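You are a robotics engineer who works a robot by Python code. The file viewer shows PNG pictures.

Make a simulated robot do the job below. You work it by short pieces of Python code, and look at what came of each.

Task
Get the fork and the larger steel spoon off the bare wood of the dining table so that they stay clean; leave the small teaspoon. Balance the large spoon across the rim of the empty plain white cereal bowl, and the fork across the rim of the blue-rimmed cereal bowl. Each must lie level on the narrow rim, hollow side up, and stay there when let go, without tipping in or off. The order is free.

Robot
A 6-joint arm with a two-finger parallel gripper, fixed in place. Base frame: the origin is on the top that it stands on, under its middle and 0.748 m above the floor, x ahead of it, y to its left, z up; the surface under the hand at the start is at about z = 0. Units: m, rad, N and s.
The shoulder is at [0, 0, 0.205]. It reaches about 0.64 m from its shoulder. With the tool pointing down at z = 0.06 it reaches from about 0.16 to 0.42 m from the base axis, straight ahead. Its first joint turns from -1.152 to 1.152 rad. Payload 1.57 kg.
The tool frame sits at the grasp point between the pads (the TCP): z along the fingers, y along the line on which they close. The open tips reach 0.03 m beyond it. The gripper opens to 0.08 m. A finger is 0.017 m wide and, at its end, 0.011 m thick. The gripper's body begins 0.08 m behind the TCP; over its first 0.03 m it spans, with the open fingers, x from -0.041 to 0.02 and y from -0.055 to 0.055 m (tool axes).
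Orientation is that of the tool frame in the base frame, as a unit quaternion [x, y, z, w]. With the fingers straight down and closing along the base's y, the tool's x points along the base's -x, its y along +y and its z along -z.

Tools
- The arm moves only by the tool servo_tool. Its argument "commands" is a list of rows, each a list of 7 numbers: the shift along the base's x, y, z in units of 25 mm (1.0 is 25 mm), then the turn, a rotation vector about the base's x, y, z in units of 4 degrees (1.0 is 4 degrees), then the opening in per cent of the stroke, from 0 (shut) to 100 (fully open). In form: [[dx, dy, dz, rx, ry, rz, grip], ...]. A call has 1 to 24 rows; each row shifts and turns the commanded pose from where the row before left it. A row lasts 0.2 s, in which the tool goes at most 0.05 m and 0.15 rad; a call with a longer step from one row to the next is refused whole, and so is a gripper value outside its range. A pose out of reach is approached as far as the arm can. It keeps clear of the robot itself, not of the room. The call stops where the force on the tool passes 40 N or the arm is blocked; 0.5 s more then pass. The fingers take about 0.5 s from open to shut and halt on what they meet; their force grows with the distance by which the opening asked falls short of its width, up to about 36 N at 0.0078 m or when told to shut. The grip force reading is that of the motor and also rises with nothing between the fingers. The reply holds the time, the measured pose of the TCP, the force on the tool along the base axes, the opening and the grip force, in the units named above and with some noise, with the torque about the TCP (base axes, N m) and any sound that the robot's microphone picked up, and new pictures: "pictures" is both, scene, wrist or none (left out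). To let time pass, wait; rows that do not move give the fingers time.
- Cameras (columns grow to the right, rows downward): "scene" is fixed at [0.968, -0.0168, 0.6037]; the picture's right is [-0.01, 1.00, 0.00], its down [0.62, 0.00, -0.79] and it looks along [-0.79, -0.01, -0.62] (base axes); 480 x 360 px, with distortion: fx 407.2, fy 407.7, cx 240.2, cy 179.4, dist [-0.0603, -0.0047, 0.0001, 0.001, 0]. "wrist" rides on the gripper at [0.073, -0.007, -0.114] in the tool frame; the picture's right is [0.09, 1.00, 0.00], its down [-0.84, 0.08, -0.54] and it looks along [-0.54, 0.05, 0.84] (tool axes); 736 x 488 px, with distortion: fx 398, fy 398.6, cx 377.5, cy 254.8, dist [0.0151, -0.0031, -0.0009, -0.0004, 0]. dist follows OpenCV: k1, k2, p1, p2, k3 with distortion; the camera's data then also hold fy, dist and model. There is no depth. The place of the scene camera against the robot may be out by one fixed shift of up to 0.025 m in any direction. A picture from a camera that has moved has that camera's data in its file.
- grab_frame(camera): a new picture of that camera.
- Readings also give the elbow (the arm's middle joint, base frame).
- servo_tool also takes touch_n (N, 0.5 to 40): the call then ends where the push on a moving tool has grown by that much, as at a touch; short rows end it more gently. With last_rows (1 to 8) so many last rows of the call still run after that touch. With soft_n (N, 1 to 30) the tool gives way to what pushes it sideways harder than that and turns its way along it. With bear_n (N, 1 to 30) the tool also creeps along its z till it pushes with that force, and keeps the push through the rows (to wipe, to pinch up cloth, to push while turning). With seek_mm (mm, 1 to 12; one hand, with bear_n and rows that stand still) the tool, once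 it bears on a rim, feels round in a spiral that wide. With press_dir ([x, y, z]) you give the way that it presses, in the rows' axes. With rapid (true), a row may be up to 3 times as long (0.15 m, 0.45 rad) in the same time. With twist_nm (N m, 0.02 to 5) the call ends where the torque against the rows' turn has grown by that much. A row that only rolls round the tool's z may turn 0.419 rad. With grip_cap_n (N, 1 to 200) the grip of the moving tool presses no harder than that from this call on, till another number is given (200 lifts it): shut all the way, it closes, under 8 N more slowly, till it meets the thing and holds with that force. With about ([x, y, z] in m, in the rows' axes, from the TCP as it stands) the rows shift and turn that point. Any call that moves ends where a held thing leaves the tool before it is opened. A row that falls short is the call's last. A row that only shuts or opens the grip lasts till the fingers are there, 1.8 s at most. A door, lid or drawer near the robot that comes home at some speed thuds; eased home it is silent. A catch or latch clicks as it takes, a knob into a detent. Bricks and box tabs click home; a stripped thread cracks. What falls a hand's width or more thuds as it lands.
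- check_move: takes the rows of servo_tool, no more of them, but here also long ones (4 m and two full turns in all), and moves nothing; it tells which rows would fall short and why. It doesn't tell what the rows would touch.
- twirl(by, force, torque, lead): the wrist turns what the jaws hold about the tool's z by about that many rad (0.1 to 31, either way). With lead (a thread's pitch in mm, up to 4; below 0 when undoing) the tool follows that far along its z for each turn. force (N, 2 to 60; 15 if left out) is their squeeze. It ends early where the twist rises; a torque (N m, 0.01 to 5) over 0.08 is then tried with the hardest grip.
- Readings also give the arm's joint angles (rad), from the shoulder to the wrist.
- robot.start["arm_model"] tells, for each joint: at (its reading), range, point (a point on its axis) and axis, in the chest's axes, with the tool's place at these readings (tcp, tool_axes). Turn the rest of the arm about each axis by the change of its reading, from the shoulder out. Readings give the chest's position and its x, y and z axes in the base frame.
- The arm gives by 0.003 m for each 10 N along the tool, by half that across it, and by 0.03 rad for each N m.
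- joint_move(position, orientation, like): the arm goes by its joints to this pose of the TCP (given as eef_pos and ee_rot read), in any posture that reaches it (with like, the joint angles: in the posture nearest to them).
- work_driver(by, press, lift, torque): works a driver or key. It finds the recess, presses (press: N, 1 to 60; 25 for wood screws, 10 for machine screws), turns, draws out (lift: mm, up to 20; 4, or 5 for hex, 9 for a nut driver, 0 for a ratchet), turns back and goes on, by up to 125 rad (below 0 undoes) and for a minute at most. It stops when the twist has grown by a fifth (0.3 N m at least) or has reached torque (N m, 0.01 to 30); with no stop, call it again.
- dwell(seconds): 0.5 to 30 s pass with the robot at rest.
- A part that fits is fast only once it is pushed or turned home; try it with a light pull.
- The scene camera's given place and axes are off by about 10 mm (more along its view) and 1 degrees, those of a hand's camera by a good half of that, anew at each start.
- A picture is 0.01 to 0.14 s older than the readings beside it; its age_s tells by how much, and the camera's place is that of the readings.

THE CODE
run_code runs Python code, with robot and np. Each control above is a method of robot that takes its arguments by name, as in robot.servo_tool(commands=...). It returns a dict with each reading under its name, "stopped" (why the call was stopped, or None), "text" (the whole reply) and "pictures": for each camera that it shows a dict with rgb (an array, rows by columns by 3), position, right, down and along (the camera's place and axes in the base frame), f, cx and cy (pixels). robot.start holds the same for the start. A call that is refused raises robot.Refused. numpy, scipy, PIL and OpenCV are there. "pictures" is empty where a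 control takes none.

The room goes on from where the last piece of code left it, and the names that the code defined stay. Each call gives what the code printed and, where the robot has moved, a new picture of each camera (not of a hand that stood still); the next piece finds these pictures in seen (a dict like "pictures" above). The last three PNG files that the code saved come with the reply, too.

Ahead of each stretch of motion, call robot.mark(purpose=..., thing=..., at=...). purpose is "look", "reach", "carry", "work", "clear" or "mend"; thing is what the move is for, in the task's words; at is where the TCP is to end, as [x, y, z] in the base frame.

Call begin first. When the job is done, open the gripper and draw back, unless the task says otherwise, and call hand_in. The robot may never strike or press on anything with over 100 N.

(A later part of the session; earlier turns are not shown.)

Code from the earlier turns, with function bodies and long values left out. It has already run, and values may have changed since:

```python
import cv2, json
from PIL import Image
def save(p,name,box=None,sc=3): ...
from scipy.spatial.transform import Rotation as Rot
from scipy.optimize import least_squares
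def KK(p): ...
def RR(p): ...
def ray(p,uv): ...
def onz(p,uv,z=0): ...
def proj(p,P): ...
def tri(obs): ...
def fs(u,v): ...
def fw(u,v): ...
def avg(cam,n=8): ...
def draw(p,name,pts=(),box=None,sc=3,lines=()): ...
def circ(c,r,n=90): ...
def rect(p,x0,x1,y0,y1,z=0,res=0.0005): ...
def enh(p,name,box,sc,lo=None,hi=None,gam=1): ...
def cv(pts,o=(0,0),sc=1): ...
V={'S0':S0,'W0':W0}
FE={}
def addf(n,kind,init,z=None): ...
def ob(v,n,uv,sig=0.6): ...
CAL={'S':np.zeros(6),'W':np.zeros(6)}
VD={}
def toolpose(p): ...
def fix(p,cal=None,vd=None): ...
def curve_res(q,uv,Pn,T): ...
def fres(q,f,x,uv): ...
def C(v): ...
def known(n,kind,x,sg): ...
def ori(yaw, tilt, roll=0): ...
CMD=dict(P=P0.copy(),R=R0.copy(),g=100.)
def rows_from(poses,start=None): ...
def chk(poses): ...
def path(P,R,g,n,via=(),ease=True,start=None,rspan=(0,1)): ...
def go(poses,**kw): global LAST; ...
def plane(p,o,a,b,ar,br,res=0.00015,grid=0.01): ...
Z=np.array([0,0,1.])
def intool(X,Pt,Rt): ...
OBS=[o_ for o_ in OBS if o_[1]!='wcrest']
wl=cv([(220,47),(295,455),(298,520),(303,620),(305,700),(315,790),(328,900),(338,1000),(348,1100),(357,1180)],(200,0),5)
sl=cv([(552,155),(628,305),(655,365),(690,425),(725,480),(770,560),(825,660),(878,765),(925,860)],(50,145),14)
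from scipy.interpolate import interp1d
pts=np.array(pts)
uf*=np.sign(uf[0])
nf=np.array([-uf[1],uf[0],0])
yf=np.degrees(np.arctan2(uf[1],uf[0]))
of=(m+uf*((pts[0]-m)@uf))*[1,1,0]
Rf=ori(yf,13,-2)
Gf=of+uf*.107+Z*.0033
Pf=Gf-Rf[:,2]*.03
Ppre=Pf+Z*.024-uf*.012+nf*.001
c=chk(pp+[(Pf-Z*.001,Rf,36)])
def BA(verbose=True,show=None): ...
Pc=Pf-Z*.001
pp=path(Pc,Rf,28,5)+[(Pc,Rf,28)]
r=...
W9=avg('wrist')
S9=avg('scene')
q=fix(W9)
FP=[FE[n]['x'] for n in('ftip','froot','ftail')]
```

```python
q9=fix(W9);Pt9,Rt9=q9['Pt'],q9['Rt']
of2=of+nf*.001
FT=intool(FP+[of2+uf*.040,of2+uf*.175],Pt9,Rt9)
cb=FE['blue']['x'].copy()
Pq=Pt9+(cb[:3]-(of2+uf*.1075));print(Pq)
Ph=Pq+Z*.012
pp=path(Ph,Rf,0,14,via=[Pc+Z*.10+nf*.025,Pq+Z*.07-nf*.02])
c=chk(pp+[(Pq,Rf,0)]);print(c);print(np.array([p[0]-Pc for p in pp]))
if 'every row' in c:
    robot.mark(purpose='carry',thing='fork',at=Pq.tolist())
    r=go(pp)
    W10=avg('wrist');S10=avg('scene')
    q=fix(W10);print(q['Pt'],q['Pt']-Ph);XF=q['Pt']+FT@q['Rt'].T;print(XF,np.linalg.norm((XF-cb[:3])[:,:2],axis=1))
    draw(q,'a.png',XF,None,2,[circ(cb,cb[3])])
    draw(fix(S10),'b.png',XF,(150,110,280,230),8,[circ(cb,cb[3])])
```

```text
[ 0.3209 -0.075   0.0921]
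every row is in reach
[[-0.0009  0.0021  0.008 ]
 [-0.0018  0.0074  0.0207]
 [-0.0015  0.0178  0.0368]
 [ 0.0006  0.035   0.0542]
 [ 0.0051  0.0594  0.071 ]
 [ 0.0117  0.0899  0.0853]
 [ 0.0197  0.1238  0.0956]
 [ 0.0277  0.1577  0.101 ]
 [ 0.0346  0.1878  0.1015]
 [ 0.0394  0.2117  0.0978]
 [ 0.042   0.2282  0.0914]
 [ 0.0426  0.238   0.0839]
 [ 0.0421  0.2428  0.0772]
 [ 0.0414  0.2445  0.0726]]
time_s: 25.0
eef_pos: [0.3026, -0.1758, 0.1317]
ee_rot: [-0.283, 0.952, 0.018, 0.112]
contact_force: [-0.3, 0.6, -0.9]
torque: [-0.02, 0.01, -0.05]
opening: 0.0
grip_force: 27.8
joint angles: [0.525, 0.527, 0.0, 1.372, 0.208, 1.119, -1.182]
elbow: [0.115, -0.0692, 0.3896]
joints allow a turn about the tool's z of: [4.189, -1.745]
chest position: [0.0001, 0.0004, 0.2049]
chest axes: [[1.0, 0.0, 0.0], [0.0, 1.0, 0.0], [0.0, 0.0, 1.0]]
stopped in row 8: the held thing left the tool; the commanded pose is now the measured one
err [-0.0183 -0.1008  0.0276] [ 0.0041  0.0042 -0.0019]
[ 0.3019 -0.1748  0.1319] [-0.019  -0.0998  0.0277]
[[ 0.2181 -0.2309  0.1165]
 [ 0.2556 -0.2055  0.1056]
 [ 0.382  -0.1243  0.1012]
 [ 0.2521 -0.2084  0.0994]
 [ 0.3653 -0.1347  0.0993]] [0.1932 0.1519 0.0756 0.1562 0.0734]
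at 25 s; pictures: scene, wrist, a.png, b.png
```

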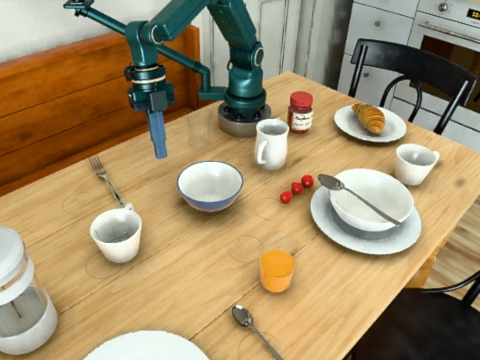

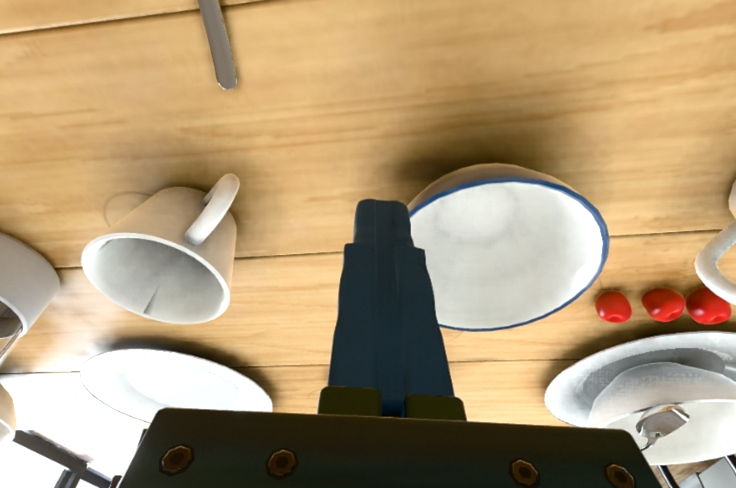

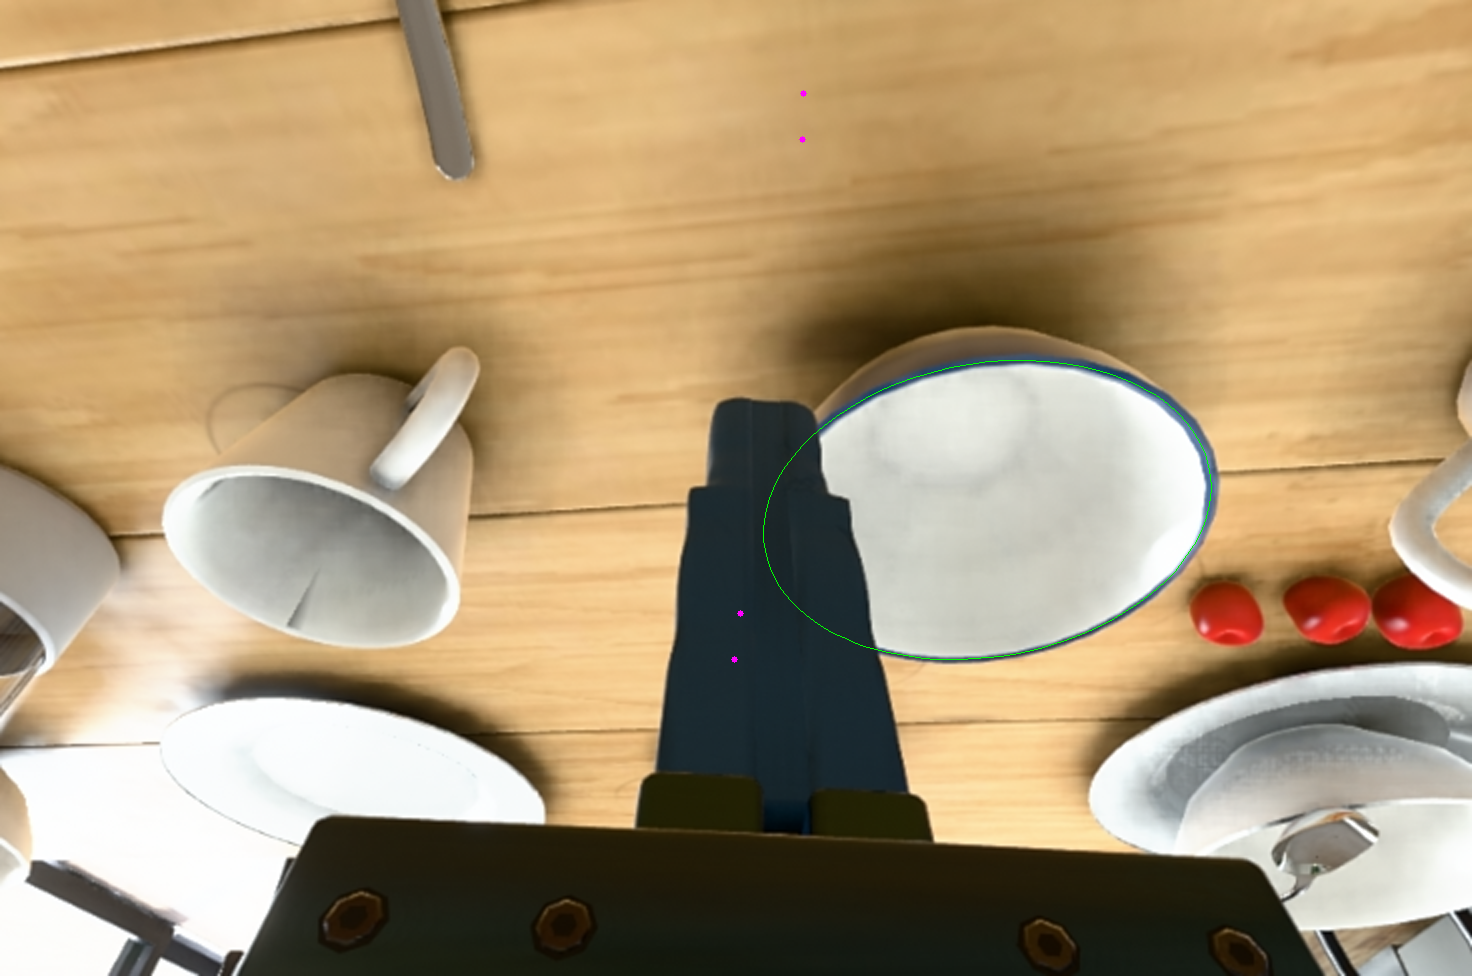

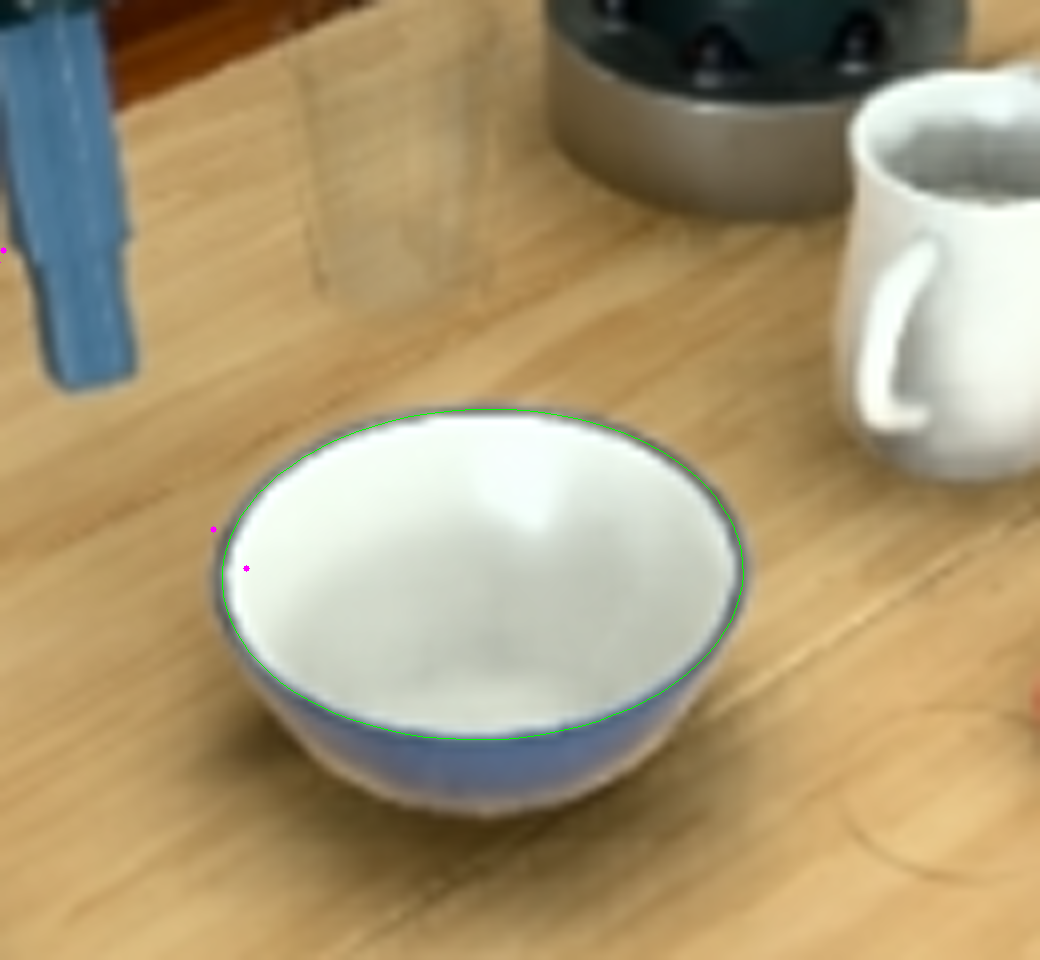

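```python
CMD.update(P=(np.array(r['eef_pos'])+q['Pt'])/2,R=q['Rt'].copy(),g=0.)
print(Rot.from_matrix(CMD['R']@Rf.T).as_rotvec())
V['W9']=W9;V['W10']=W10
ob('W9','seam0',cv([(10,621),(300,605),(630,589),(900,577),(1200,563),(1460,551)],sc=2))
ob('W9','st3',cv([(319,430),(345,385),(420,361),(480,367),(530,385),(345,497)],sc=2))
ob('W10','seam0',cv([(10,69),(200,45),(385,21),(480,9)],sc=2))
ob('W10','seam1',cv([(130,537),(480,516),(680,505),(1230,472),(1430,461)],sc=2))
ob('W10','seam2',cv([(50,747),(550,733),(650,730),(910,724),(1110,719)],sc=2))
ob('W10','blue',cv([(850,409),(930,373),(1020,362),(1120,376),(1190,422),(1212,490),(1180,573),(1080,637),(960,660),(885,652)],sc=2),.8)
ob('W10','t1',cv([1227,613],sc=2),1);ob('W10','t2',cv([1327,609],sc=2),1)
ob('W9','froot',cv([799,141],sc=2),2)
BA(show=['blue','ftip','froot','ftail','seam0','st3'])
q=C('W9');print('tip at grip',[(q['Pt']+q['Rt']@[a,0,.03]-of)@np.c_[uf,nf,Z] for a in(.0078,0,-.0078)])
# profile from W7 and W8
w8=cv([(788,155),(783,205),(775,268),(769,316),(763,364),(756,420),(750,470),(745,514),(740,548),(735,600)],sc=2)
f8=interp1d(w8[:,1],w8[:,0],fill_value='extrapolate');pp_=[]
for w in wl[1:]:
    Xs=np.array([onz(C('W7'),w,z) for z in (-.01,.04)]);Xs=Xs[0]+np.outer(np.linspace(0,1,201),Xs[1]-Xs[0])
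    uv=proj(C('W8'),Xs);i=np.argmin(abs(f8(uv[:,1])-uv[:,0]));pp_.append(Xs[i])
print((np.array(pp_)-of)@np.c_[uf,nf,Z])
enh(S10,'a.png',(60,145,160,225),14,60,230);enh(W10,'b.png',(170,0,280,110),8,0,255);enh(W9,'c.png',(330,130,440,340),6,0,200,.6)
```

```text
[-0.002   0.0028 -0.0031]
   W0 seam1 [-1.6  0.6  1.   0.5 -2.  -0.3  0.2]
   S0 white [ 0.2  1.3  0.5 -0.   0.2  1.   0.9 -0.4  1.6  0.5 -0.3  0.5]
   W1 plate [-1.7 -0.4  1.3  0.1  0.4  0.1]
   W3 wcrest [-1.8 -0.8 -0.3 -0.1]
   S0 froot [1.6 2.9]
cost 82.04695442393694 462
S [ 0.017  -0.001  -0.003   0.027  -0.0224  0.0011] [0.0024 0.0024 0.003  0.0026 0.0039 0.0021]
W [ 0.0047 -0.0036 -0.0083 -0.0091  0.0017  0.0038] [0.0006 0.0006 0.0006 0.0015 0.0016 0.0016]
W0 [-0.0006 -0.0002  0.0002 -0.0015  0.0005  0.0003]
W1 [ 0.0003  0.0003  0.0001  0.0004 -0.0005  0.0008]
W2 [-0.0003 -0.0001 -0.0001 -0.0013 -0.0001  0.0004]
W3 [ 0.0001  0.0002 -0.0004 -0.0005  0.0004 -0.0011]
W4 [ 0.0005 -0.0003  0.0001  0.0013 -0.0003 -0.0002]
W7 [-0.0002  0.0005  0.0005  0.003   0.0011  0.0001]
W8 [ 0.0006  0.0012  0.0004 -0.     -0.001   0.0014]
W9 [-0.0003 -0.0001  0.0003  0.0009 -0.     -0.001 ]
W10 [ 0.0001 -0.0007 -0.0002 -0.0011  0.001  -0.0011]
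blue [ 0.3274 -0.0718  0.0597  0.0679] [0.0007 0.0007 0.0004 0.0002]
ftip [ 0.1951 -0.3747  0.0173] [0.001  0.0009 0.0024]
froot [ 0.2327 -0.3494  0.006 ] [0.0009 0.0008 0.0016]
ftail [ 0.3589 -0.2683  0.002 ] [0.0015 0.0011 0.001 ]
seam0 [ 0.7867  0.0332 -0.0008] [0.002  0.001  0.0005]
st3 [ 0.3428 -0.3578  0.      0.0344] [0.0009 0.0008 0.0003 0.0003]
tip at grip [array([0.0988, 0.001 , 0.0019]), array([0.1064, 0.001 , 0.0036]), array([0.114 , 0.001 , 0.0054])]
[[0.045  0.0015 0.0052]
 [0.0527 0.0016 0.007 ]
 [0.0652 0.0014 0.0085]
 [0.0753 0.0012 0.0107]
 [0.0886 0.0011 0.0095]
 [0.1062 0.001  0.0075]
 [0.1229 0.0009 0.0067]
 [0.1407 0.0009 0.0062]
 [0.157  0.0006 0.004 ]]
at 25 s; pictures: a.png, b.png, c.png
```

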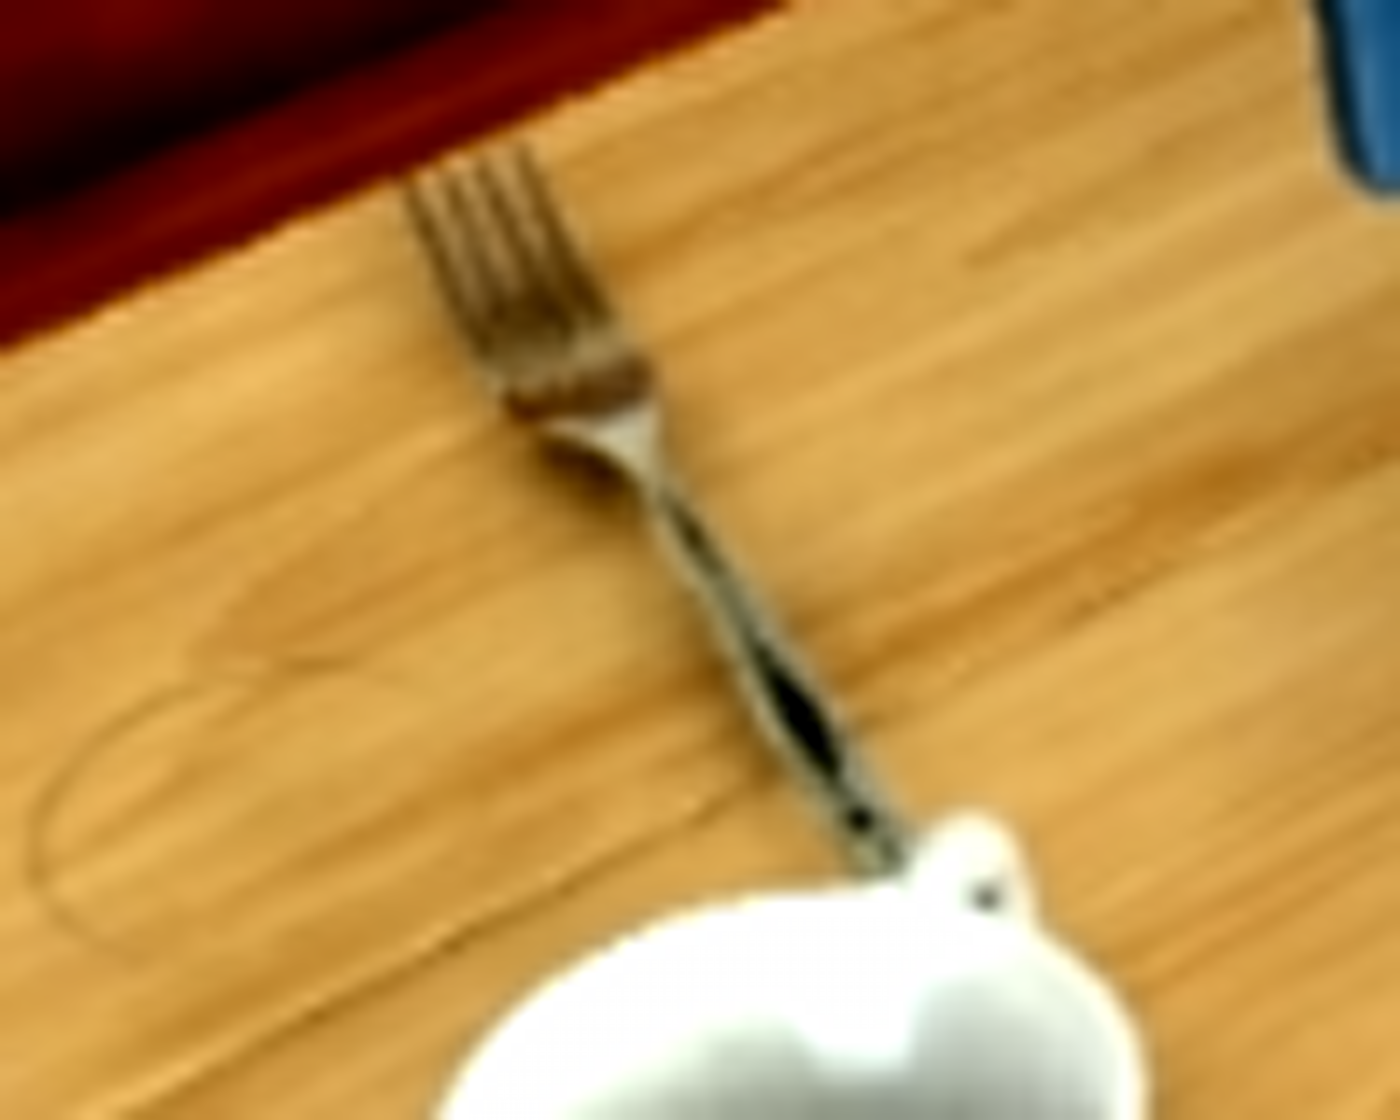

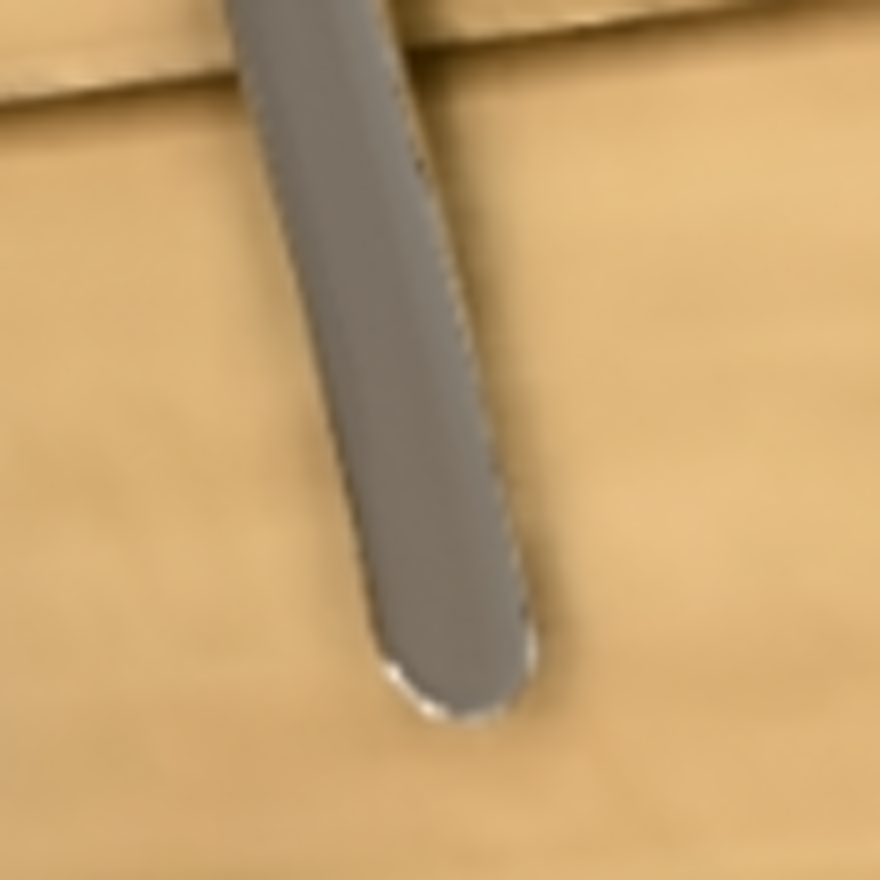

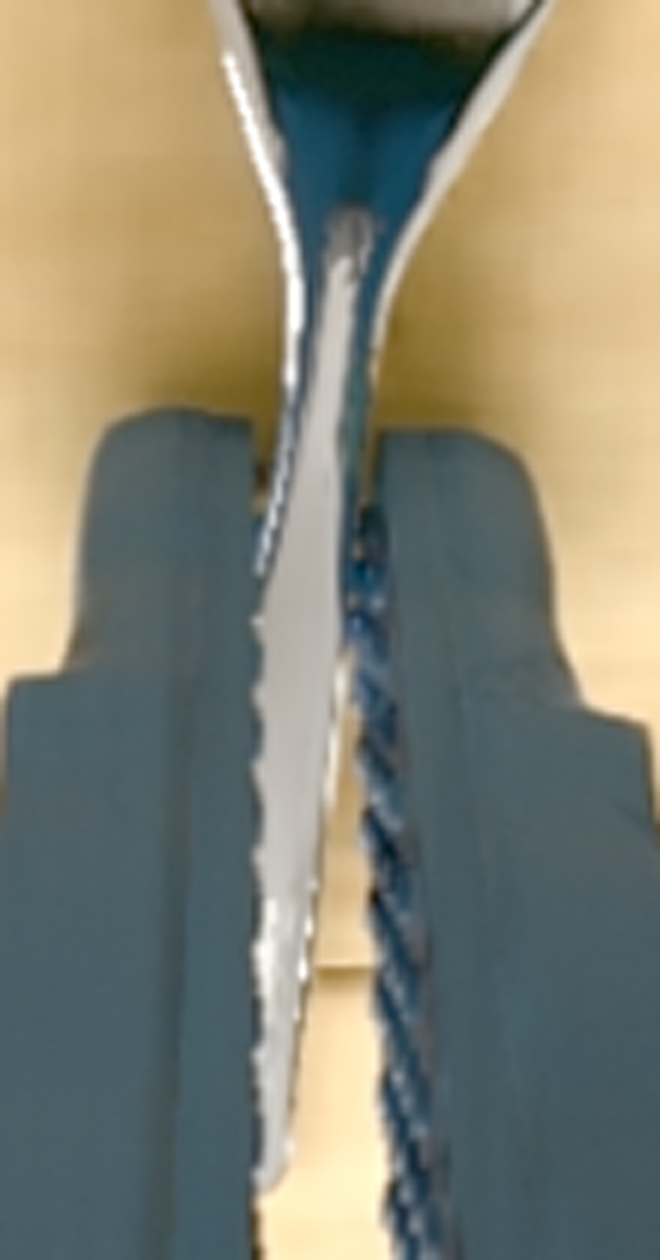

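```python
qs=fix(S10);q=C('W10')
t2=onz(qs,cv([(463,158)],(60,145),14),.0173);e2=onz(q,cv([(472,720)],(170,0),8),.002);h2=onz(q,cv([(305,2)],(170,0),8),.004);n2=onz(qs,cv([(655,490)],(60,145),14),.0095)
print(t2,e2,h2,n2,np.linalg.norm((e2-t2)[:2]))
ug=(e2-t2)*[1,1,0];ug/=np.linalg.norm(ug);ng=np.array([-ug[1],ug[0],0]);yg=np.degrees(np.arctan2(ug[1],ug[0]));og=e2*[1,1,0]-ug*.1947
print(yg,og,[(x-og)@np.c_[ug,ng] for x in(t2,h2,n2)])
Rg=ori(yg,0,0);Pf=og+ug*.091+Z*.031
Ppre=Pf+Z*.03-ug*.008+ng*.003
pp=path(Ppre,Rg,36,9,via=[Ppre+Z*.045+ng*.02],rspan=(0,.9))
c=chk(pp+[(Pf-Z*.002,Rg,36)]);print(Pf,np.hypot(*Pf[:2]),c)
if 'every row' in c:
    robot.mark(purpose='mend',thing='fork',at=Pf.tolist())
    r=go(pp)
    V['W11']=avg('wrist');S11=avg('scene')
    q=C('W11');print(q['Pt'],q['Pt']-Ppre)
    draw(q,'a.png',[og+ug*s_+Z*z for s_,z in((.0445,.0055),(.091,.0093),(.1947,.002))],None,2,[circ(FE[n]['x'],FE[n]['x'][3]) for n in('st3',)])
```

```text
[ 0.1954 -0.366   0.0173] [ 0.3584 -0.2529  0.002 ] [ 0.3205 -0.2791  0.004 ] [ 0.2743 -0.3129  0.0095] 0.1984081362500012
34.76558046765715 [ 0.1984 -0.3639  0.    ] [array([-0.0037,  0.    ]), array([0.1486, 0.0001]), array([ 0.0914, -0.0014])]
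[ 0.2732 -0.312   0.031 ] 0.41470477037915826 every row is in reach
time_s: 27.3
eef_pos: [0.2651, -0.3132, 0.0619]
ee_rot: [-0.297, 0.955, 0.001, 0.0]
contact_force: [-0.1, -0.1, 0.2]
torque: [0.02, 0.0, 0.01]
opening: 0.0291
grip_force: 0.1
joint angles: [0.77, 1.119, 0.0, 0.604, 0.0, 1.421, -1.374]
elbow: [0.1526, -0.1475, 0.2816]
joints allow a turn about the tool's z of: [4.363, -1.571]
chest position: [0.0001, 0.0004, 0.2049]
chest axes: [[1.0, 0.0, 0.0], [0.0, 1.0, 0.0], [0.0, 0.0, 1.0]]
err [0.0002 0.0009 0.0009] [ 0.0019  0.0006 -0.0037]
[ 0.2641 -0.3123  0.063 ] [-0.0008  0.0019  0.002 ]
at 27 s; pictures: scene, wrist, a.png
```

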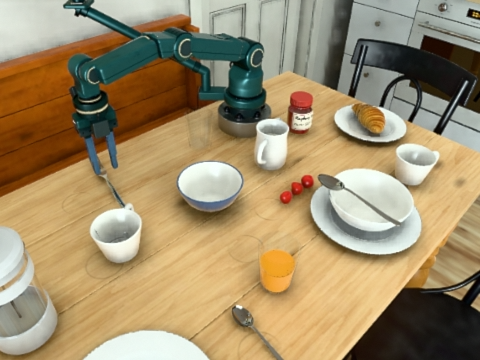

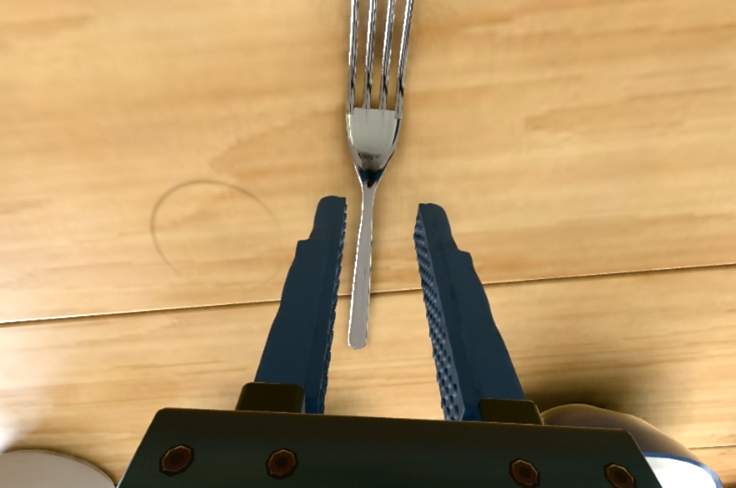

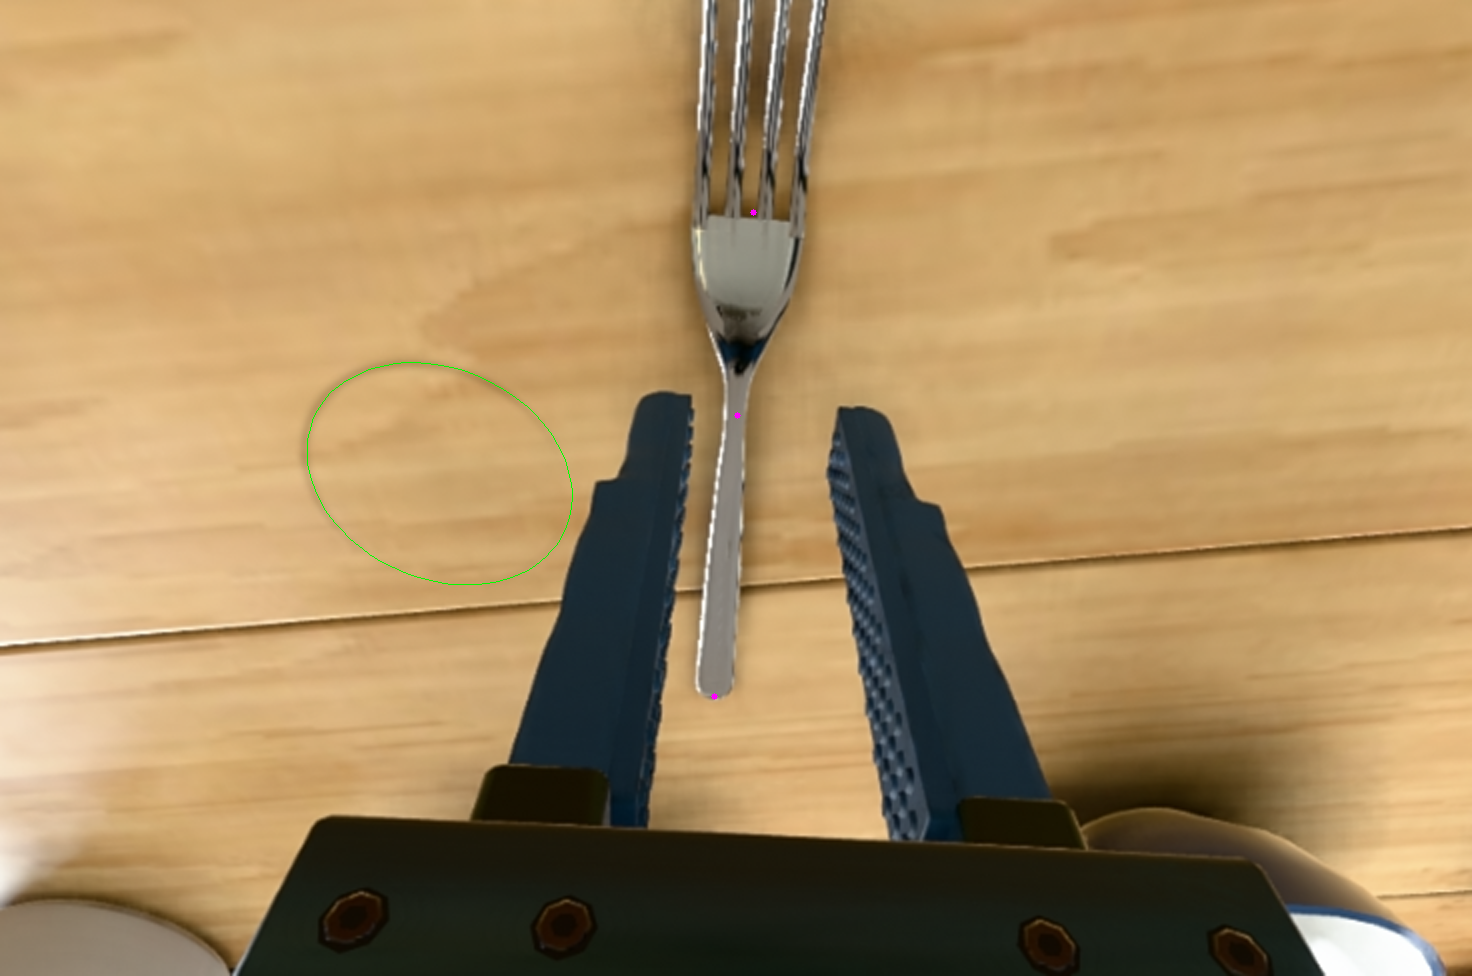

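```python
q=C('W11')
r2=onz(q,cv([(749,218)],sc=2),.0055);e3=onz(q,cv([(714,698)],sc=2),.002)
print([(x-og)@np.c_[ug,ng] for x in(r2,e3)])
ug=(e3-r2)*[1,1,0];ug/=np.linalg.norm(ug);ng=np.array([-ug[1],ug[0],0]);yg=np.degrees(np.arctan2(ug[1],ug[0]));og=r2*[1,1,0]-ug*.0447;print(yg,og)
Image.fromarray(plane(q,og+Z*.009,ug,ng,(.06,.13),(-.012,.012),res=.00005,grid=.005)).save('a.png')
print((q['Pt']+q['Rt'][:,2]*.03-og)@np.c_[ug,ng,Z], (CMD['P']-og)@np.c_[ug,ng,Z])
```

```text
[array([ 0.0457, -0.0008]), array([0.1956, 0.0001])]
35.120260174356154 [ 0.1999 -0.3642  0.    ]
[0.0823 0.0055 0.033 ] [0.082  0.0036 0.061 ]
at 27 s; pictures: a.png
```

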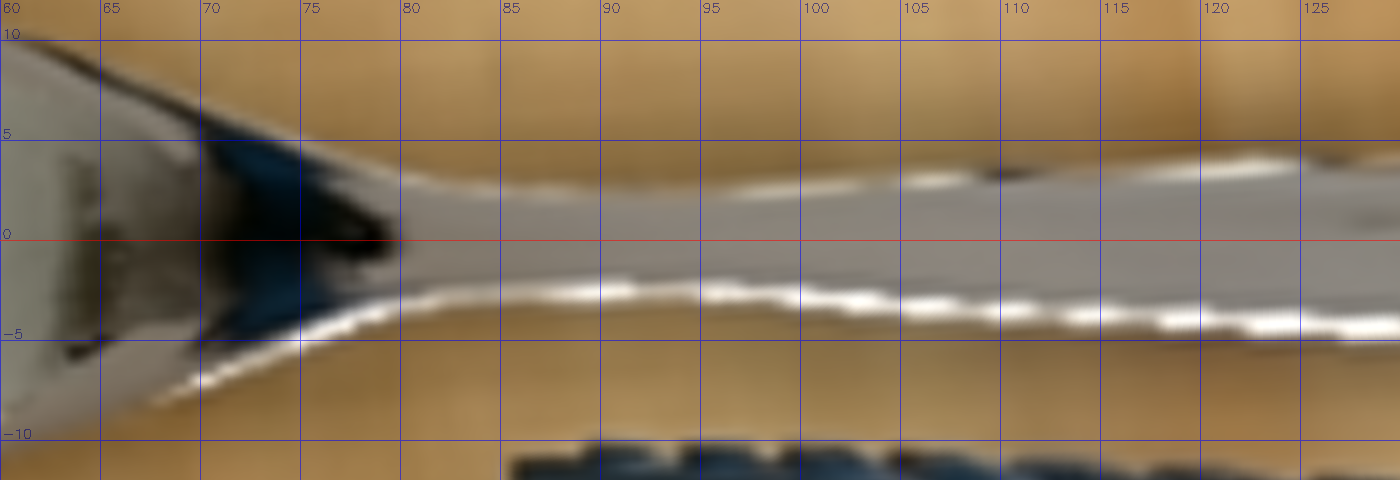

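```python
Rg=ori(yg+.1,0,0);Pf=og+ug*.092-ng*.0007+Z*.0296
robot.mark(purpose='mend',thing='fork',at=Pf.tolist())
pp=path(Pf+Z*.002,Rg,26,5)+[(Pf+Z*.0008,Rg,26),(Pf,Rg,26),(Pf,Rg,26),(Pf,Rg,26)]
r=go(pp,touch_n=2.5)
V['W12']=avg('wrist');q=C('W12')
print((q['Pt']+q['Rt'][:,2]*.03-og)@np.c_[ug,ng,Z])
FP=[og+ug*s_+Z*z for s_,z in((0,.017),(.0447,.0055),(.1947,.002))]
draw(q,'a.png',FP,None,2,[circ(FE[n]['x'],FE[n]['x'][3]) for n in('st3',)])
```

```text
time_s: 29.6
eef_pos: [0.276, -0.3098, 0.0309]
ee_rot: [-0.302, 0.953, 0.001, 0.0]
contact_force: [0.0, 0.5, -0.1]
mean force: [0.23, -0.11, 0.26]
torque: [0.03, 0.01, 0.02]
opening: 0.02
grip_force: 0.1
joint angles: [0.747, 1.22, 0.0, 0.557, 0.0, 1.368, -1.361]
elbow: [0.1622, -0.1517, 0.2605]
joints allow a turn about the tool's z of: [4.363, -1.571]
chest position: [0.0001, 0.0004, 0.2049]
chest axes: [[1.0, 0.0, 0.0], [0.0, 1.0, 0.0], [0.0, 0.0, 1.0]]
err [0.0005 0.0021 0.0013] [ 0.0019  0.0006 -0.0009]
[ 0.0928 -0.0008  0.0001]
at 30 s; pictures: scene, wrist, a.png
```

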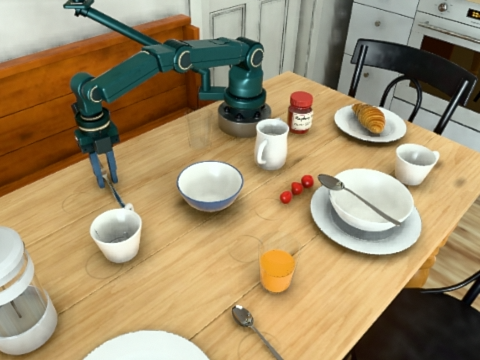

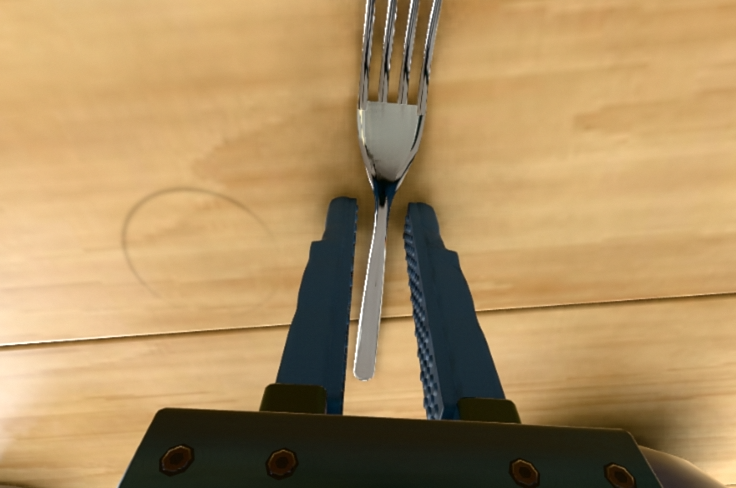

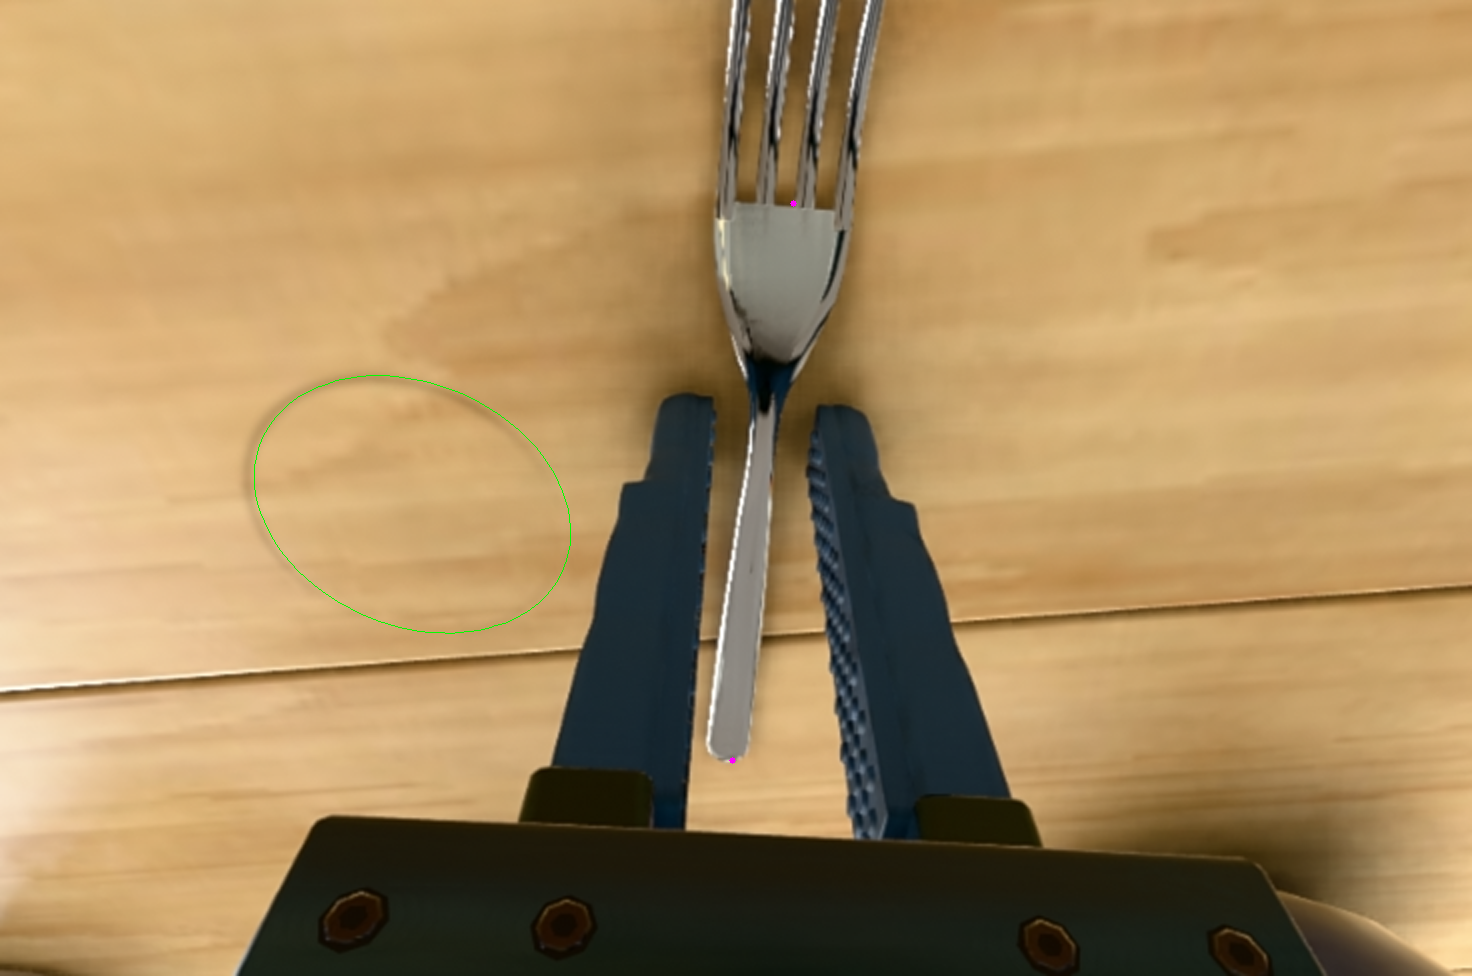

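```python
robot.mark(purpose='mend',thing='fork',at=Pf.tolist())
r=go([(Pf,Rg,0),(Pf,Rg,0)],grip_cap_n=22)
W13=avg('wrist');q13=fix(W13);e13=np.array(r['eef_pos'])
if 0.003<r['opening']<0.009:
    robot.mark(purpose='carry',thing='fork',at=[.315,-.081,.09])
    r=go(path(Pf+Z*.018+ng*.002,Rg,0,4))
W14=avg('wrist');S14=avg('scene')
Image.fromarray(np.hstack([cv2.resize(w['rgb'][0:400,310:470].astype(np.uint8),None,fx=3,fy=3,interpolation=cv2.INTER_CUBIC) for w in(V['W12'],W13,W14)])).save('a.png')
save(S14,'b.png',(50,110,180,240),8)
```

```text
time_s: 30.8
eef_pos: [0.2761, -0.3098, 0.0311]
ee_rot: [-0.302, 0.953, 0.001, 0.0]
contact_force: [0.0, -0.3, 1.3]
mean force: [0.23, 0.11, -0.27]
torque: [0.01, -0.03, 0.01]
opening: 0.0059
grip_force: 23.3
joint angles: [0.747, 1.22, 0.0, 0.557, 0.0, 1.368, -1.361]
elbow: [0.1622, -0.1517, 0.2605]
joints allow a turn about the tool's z of: [4.363, -1.571]
chest position: [0.0001, 0.0004, 0.2049]
chest axes: [[1.0, 0.0, 0.0], [0.0, 1.0, 0.0], [0.0, 0.0, 1.0]]
err [0.0006 0.0021 0.0015] [ 0.0019  0.0006 -0.0009]
time_s: 32.1
eef_pos: [0.2743, -0.309, 0.0483]
ee_rot: [-0.302, 0.953, 0.001, 0.0]
contact_force: [-0.4, 0.2, 1.4]
torque: [0.02, -0.01, 0.02]
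opening: 0.0059
grip_force: 23.5
joint angles: [0.747, 1.175, 0.0, 0.562, 0.0, 1.408, -1.361]
elbow: [0.158, -0.1477, 0.2706]
joints allow a turn about the tool's z of: [4.363, -1.571]
chest position: [0.0001, 0.0004, 0.2049]
chest axes: [[1.0, 0.0, 0.0], [0.0, 1.0, 0.0], [0.0, 0.0, 1.0]]
err [-0.0001  0.0012  0.0007] [ 0.0019  0.0006 -0.0009]
at 32 s; pictures: scene, wrist, a.png, b.png
```

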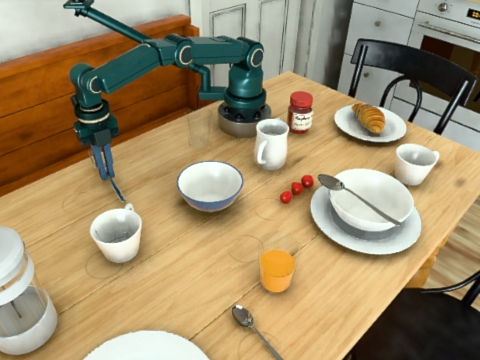

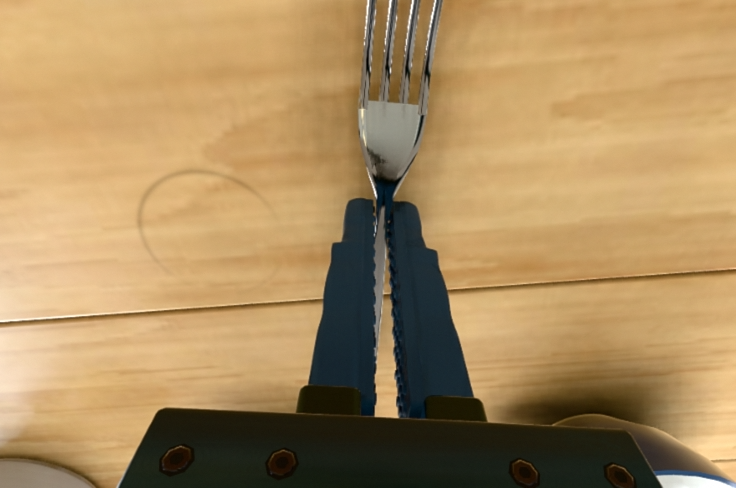

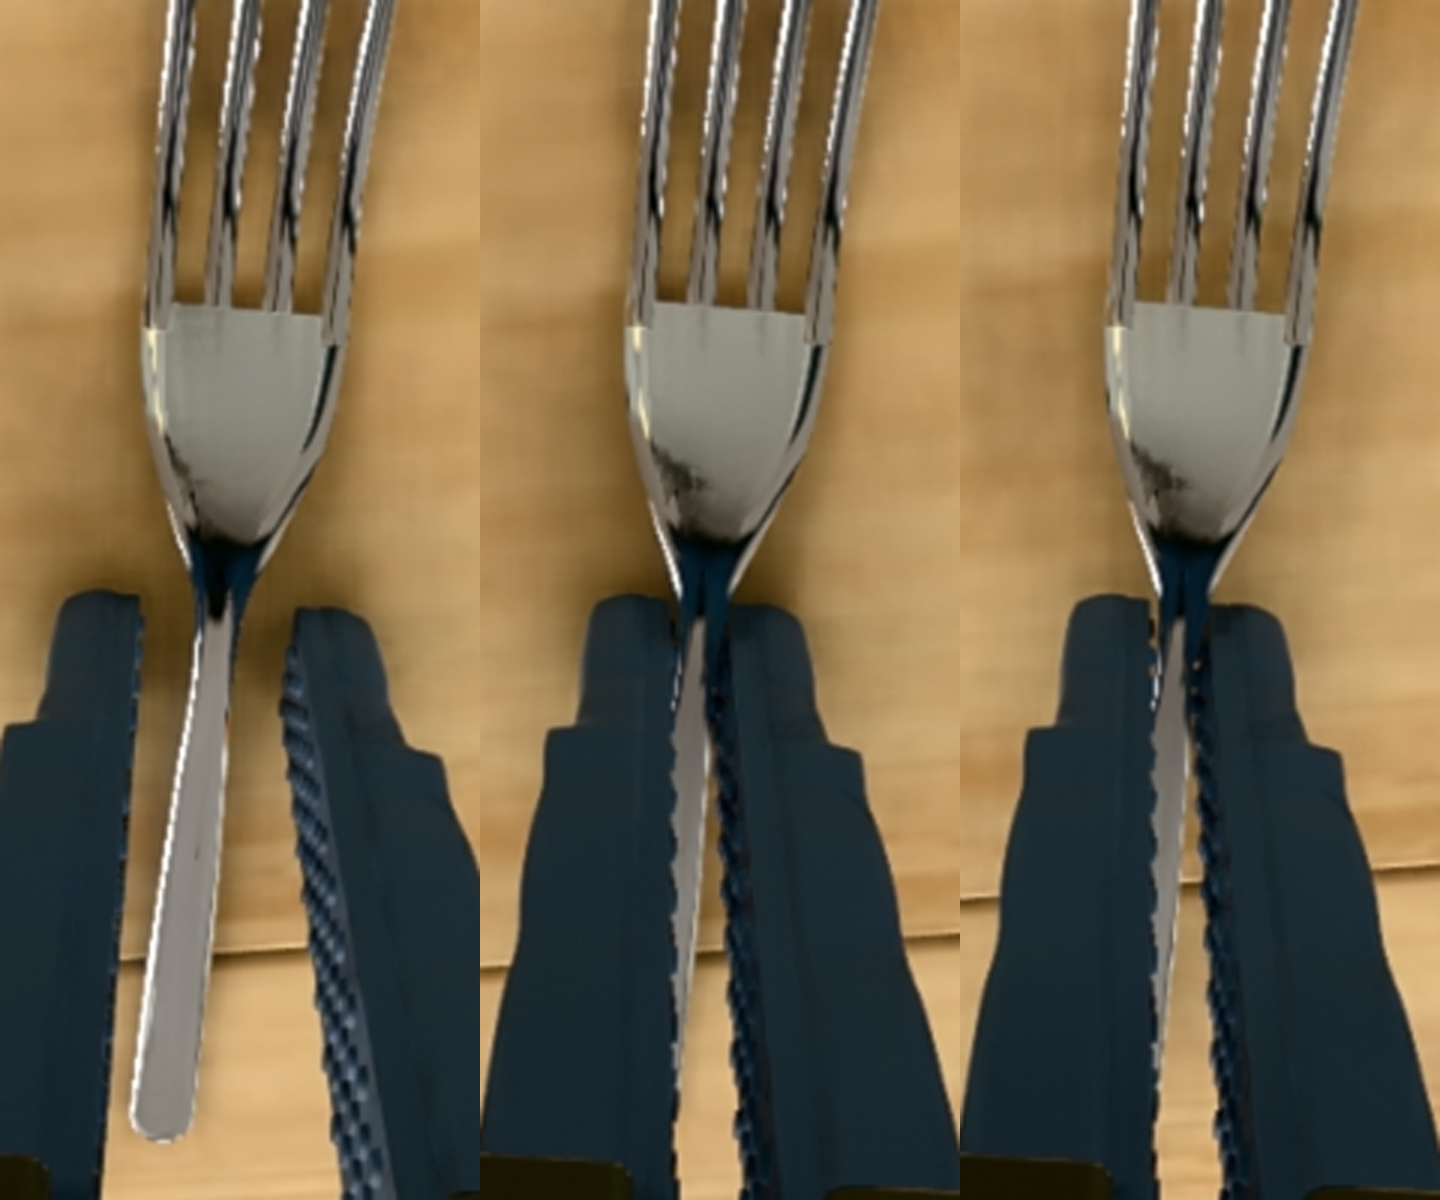

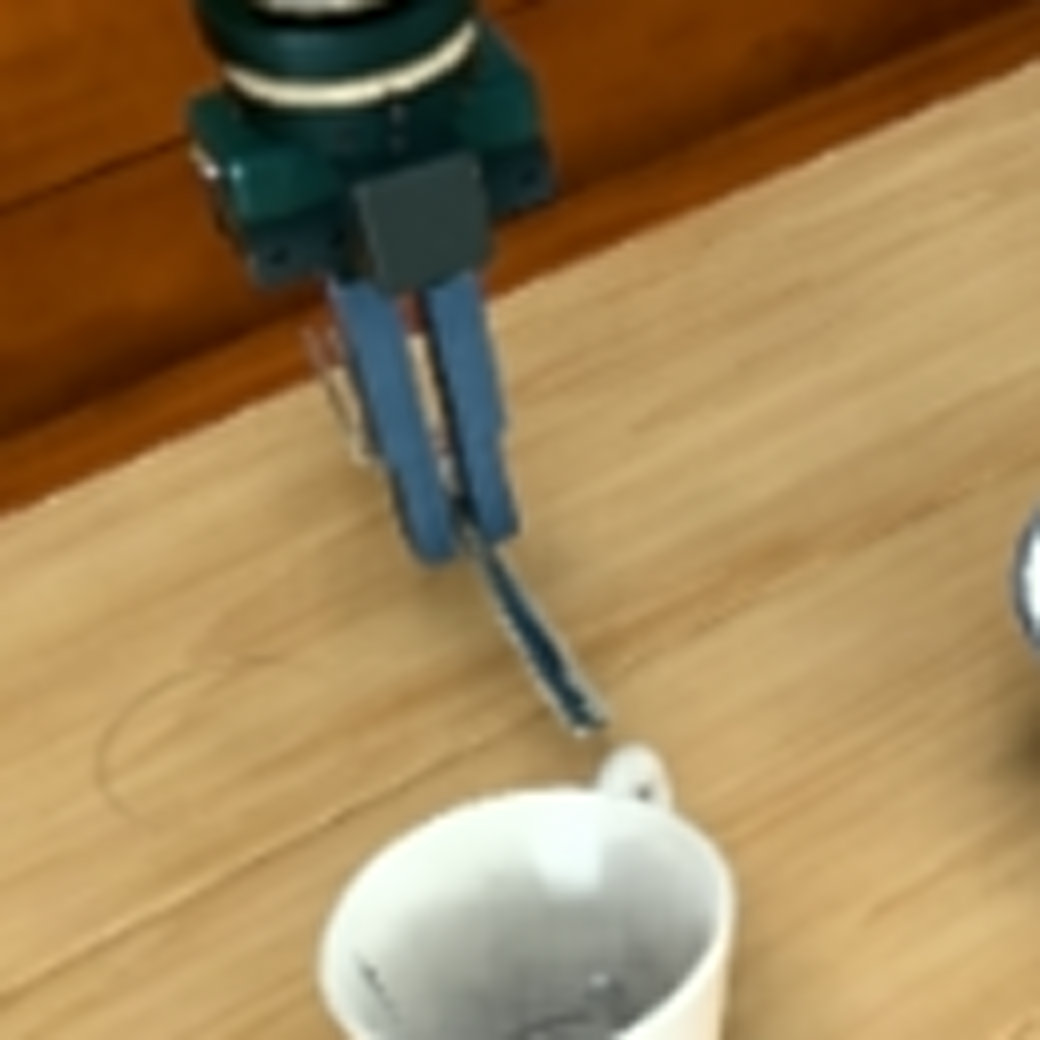

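```python
cb=FE['blue']['x'].copy()
FT=np.array([[.0928-s_,0,.0305-z] for s_,z in((0,.017),(.0447,.0055),(.1947,.002),(.039,0),(.174,0))])
Pq=cb[:3]-ug*(.1065-.0928)+Z*.0305;print(Pq)
Ph=Pq+Z*.012
pp=path(Ph,Rg,0,15,via=[Pf+Z*.10+ng*.025,Pq+Z*.06-ng*.02])
c=chk(pp+[(Pq,Rg,0)]);print(c)
if 'every row' in c:
    robot.mark(purpose='carry',thing='fork',at=Pq.tolist())
    r=go(pp)
    W15=avg('wrist');S15=avg('scene')
    q=fix(W15);print(q['Pt'],q['Pt']-Ph);XF=q['Pt']+FT@q['Rt'].T;print(XF,np.linalg.norm((XF-cb[:3])[:,:2],axis=1))
    draw(q,'a.png',XF,None,2,[circ(cb,cb[3])])
    draw(fix(S15),'b.png',XF,(150,110,280,230),8,[circ(cb,cb[3])])
```

```text
[ 0.3162 -0.0797  0.0902]
every row is in reach
time_s: 35.5
eef_pos: [0.3166, -0.0805, 0.1029]
ee_rot: [-0.302, 0.953, 0.003, 0.0]
contact_force: [0.0, 1.0, -0.5]
torque: [-0.04, -0.01, -0.02]
opening: 0.0059
grip_force: 23.6
joint angles: [0.127, 0.565, 0.0, 1.47, 0.007, 1.108, -0.744]
elbow: [0.1412, -0.0178, 0.3824]
joints allow a turn about the tool's z of: [3.665, -2.269]
chest position: [0.0001, 0.0004, 0.2049]
chest axes: [[1.0, 0.0, 0.0], [0.0, 1.0, 0.0], [0.0, 0.0, 1.0]]
err [ 0.0004 -0.0008  0.0007] [ 0.0057  0.0018 -0.0009]
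[ 0.3159 -0.0807  0.1037] [-0.0002 -0.0011  0.0016]
[[ 0.24   -0.1341  0.0905]
 [ 0.2765 -0.1084  0.0789]
 [ 0.3992 -0.0221  0.0749]
 [ 0.2718 -0.1117  0.0734]
 [ 0.3822 -0.034   0.073 ]] [0.1073 0.0627 0.0873 0.0684 0.0666]
at 36 s; pictures: scene, wrist, a.png, b.png
```

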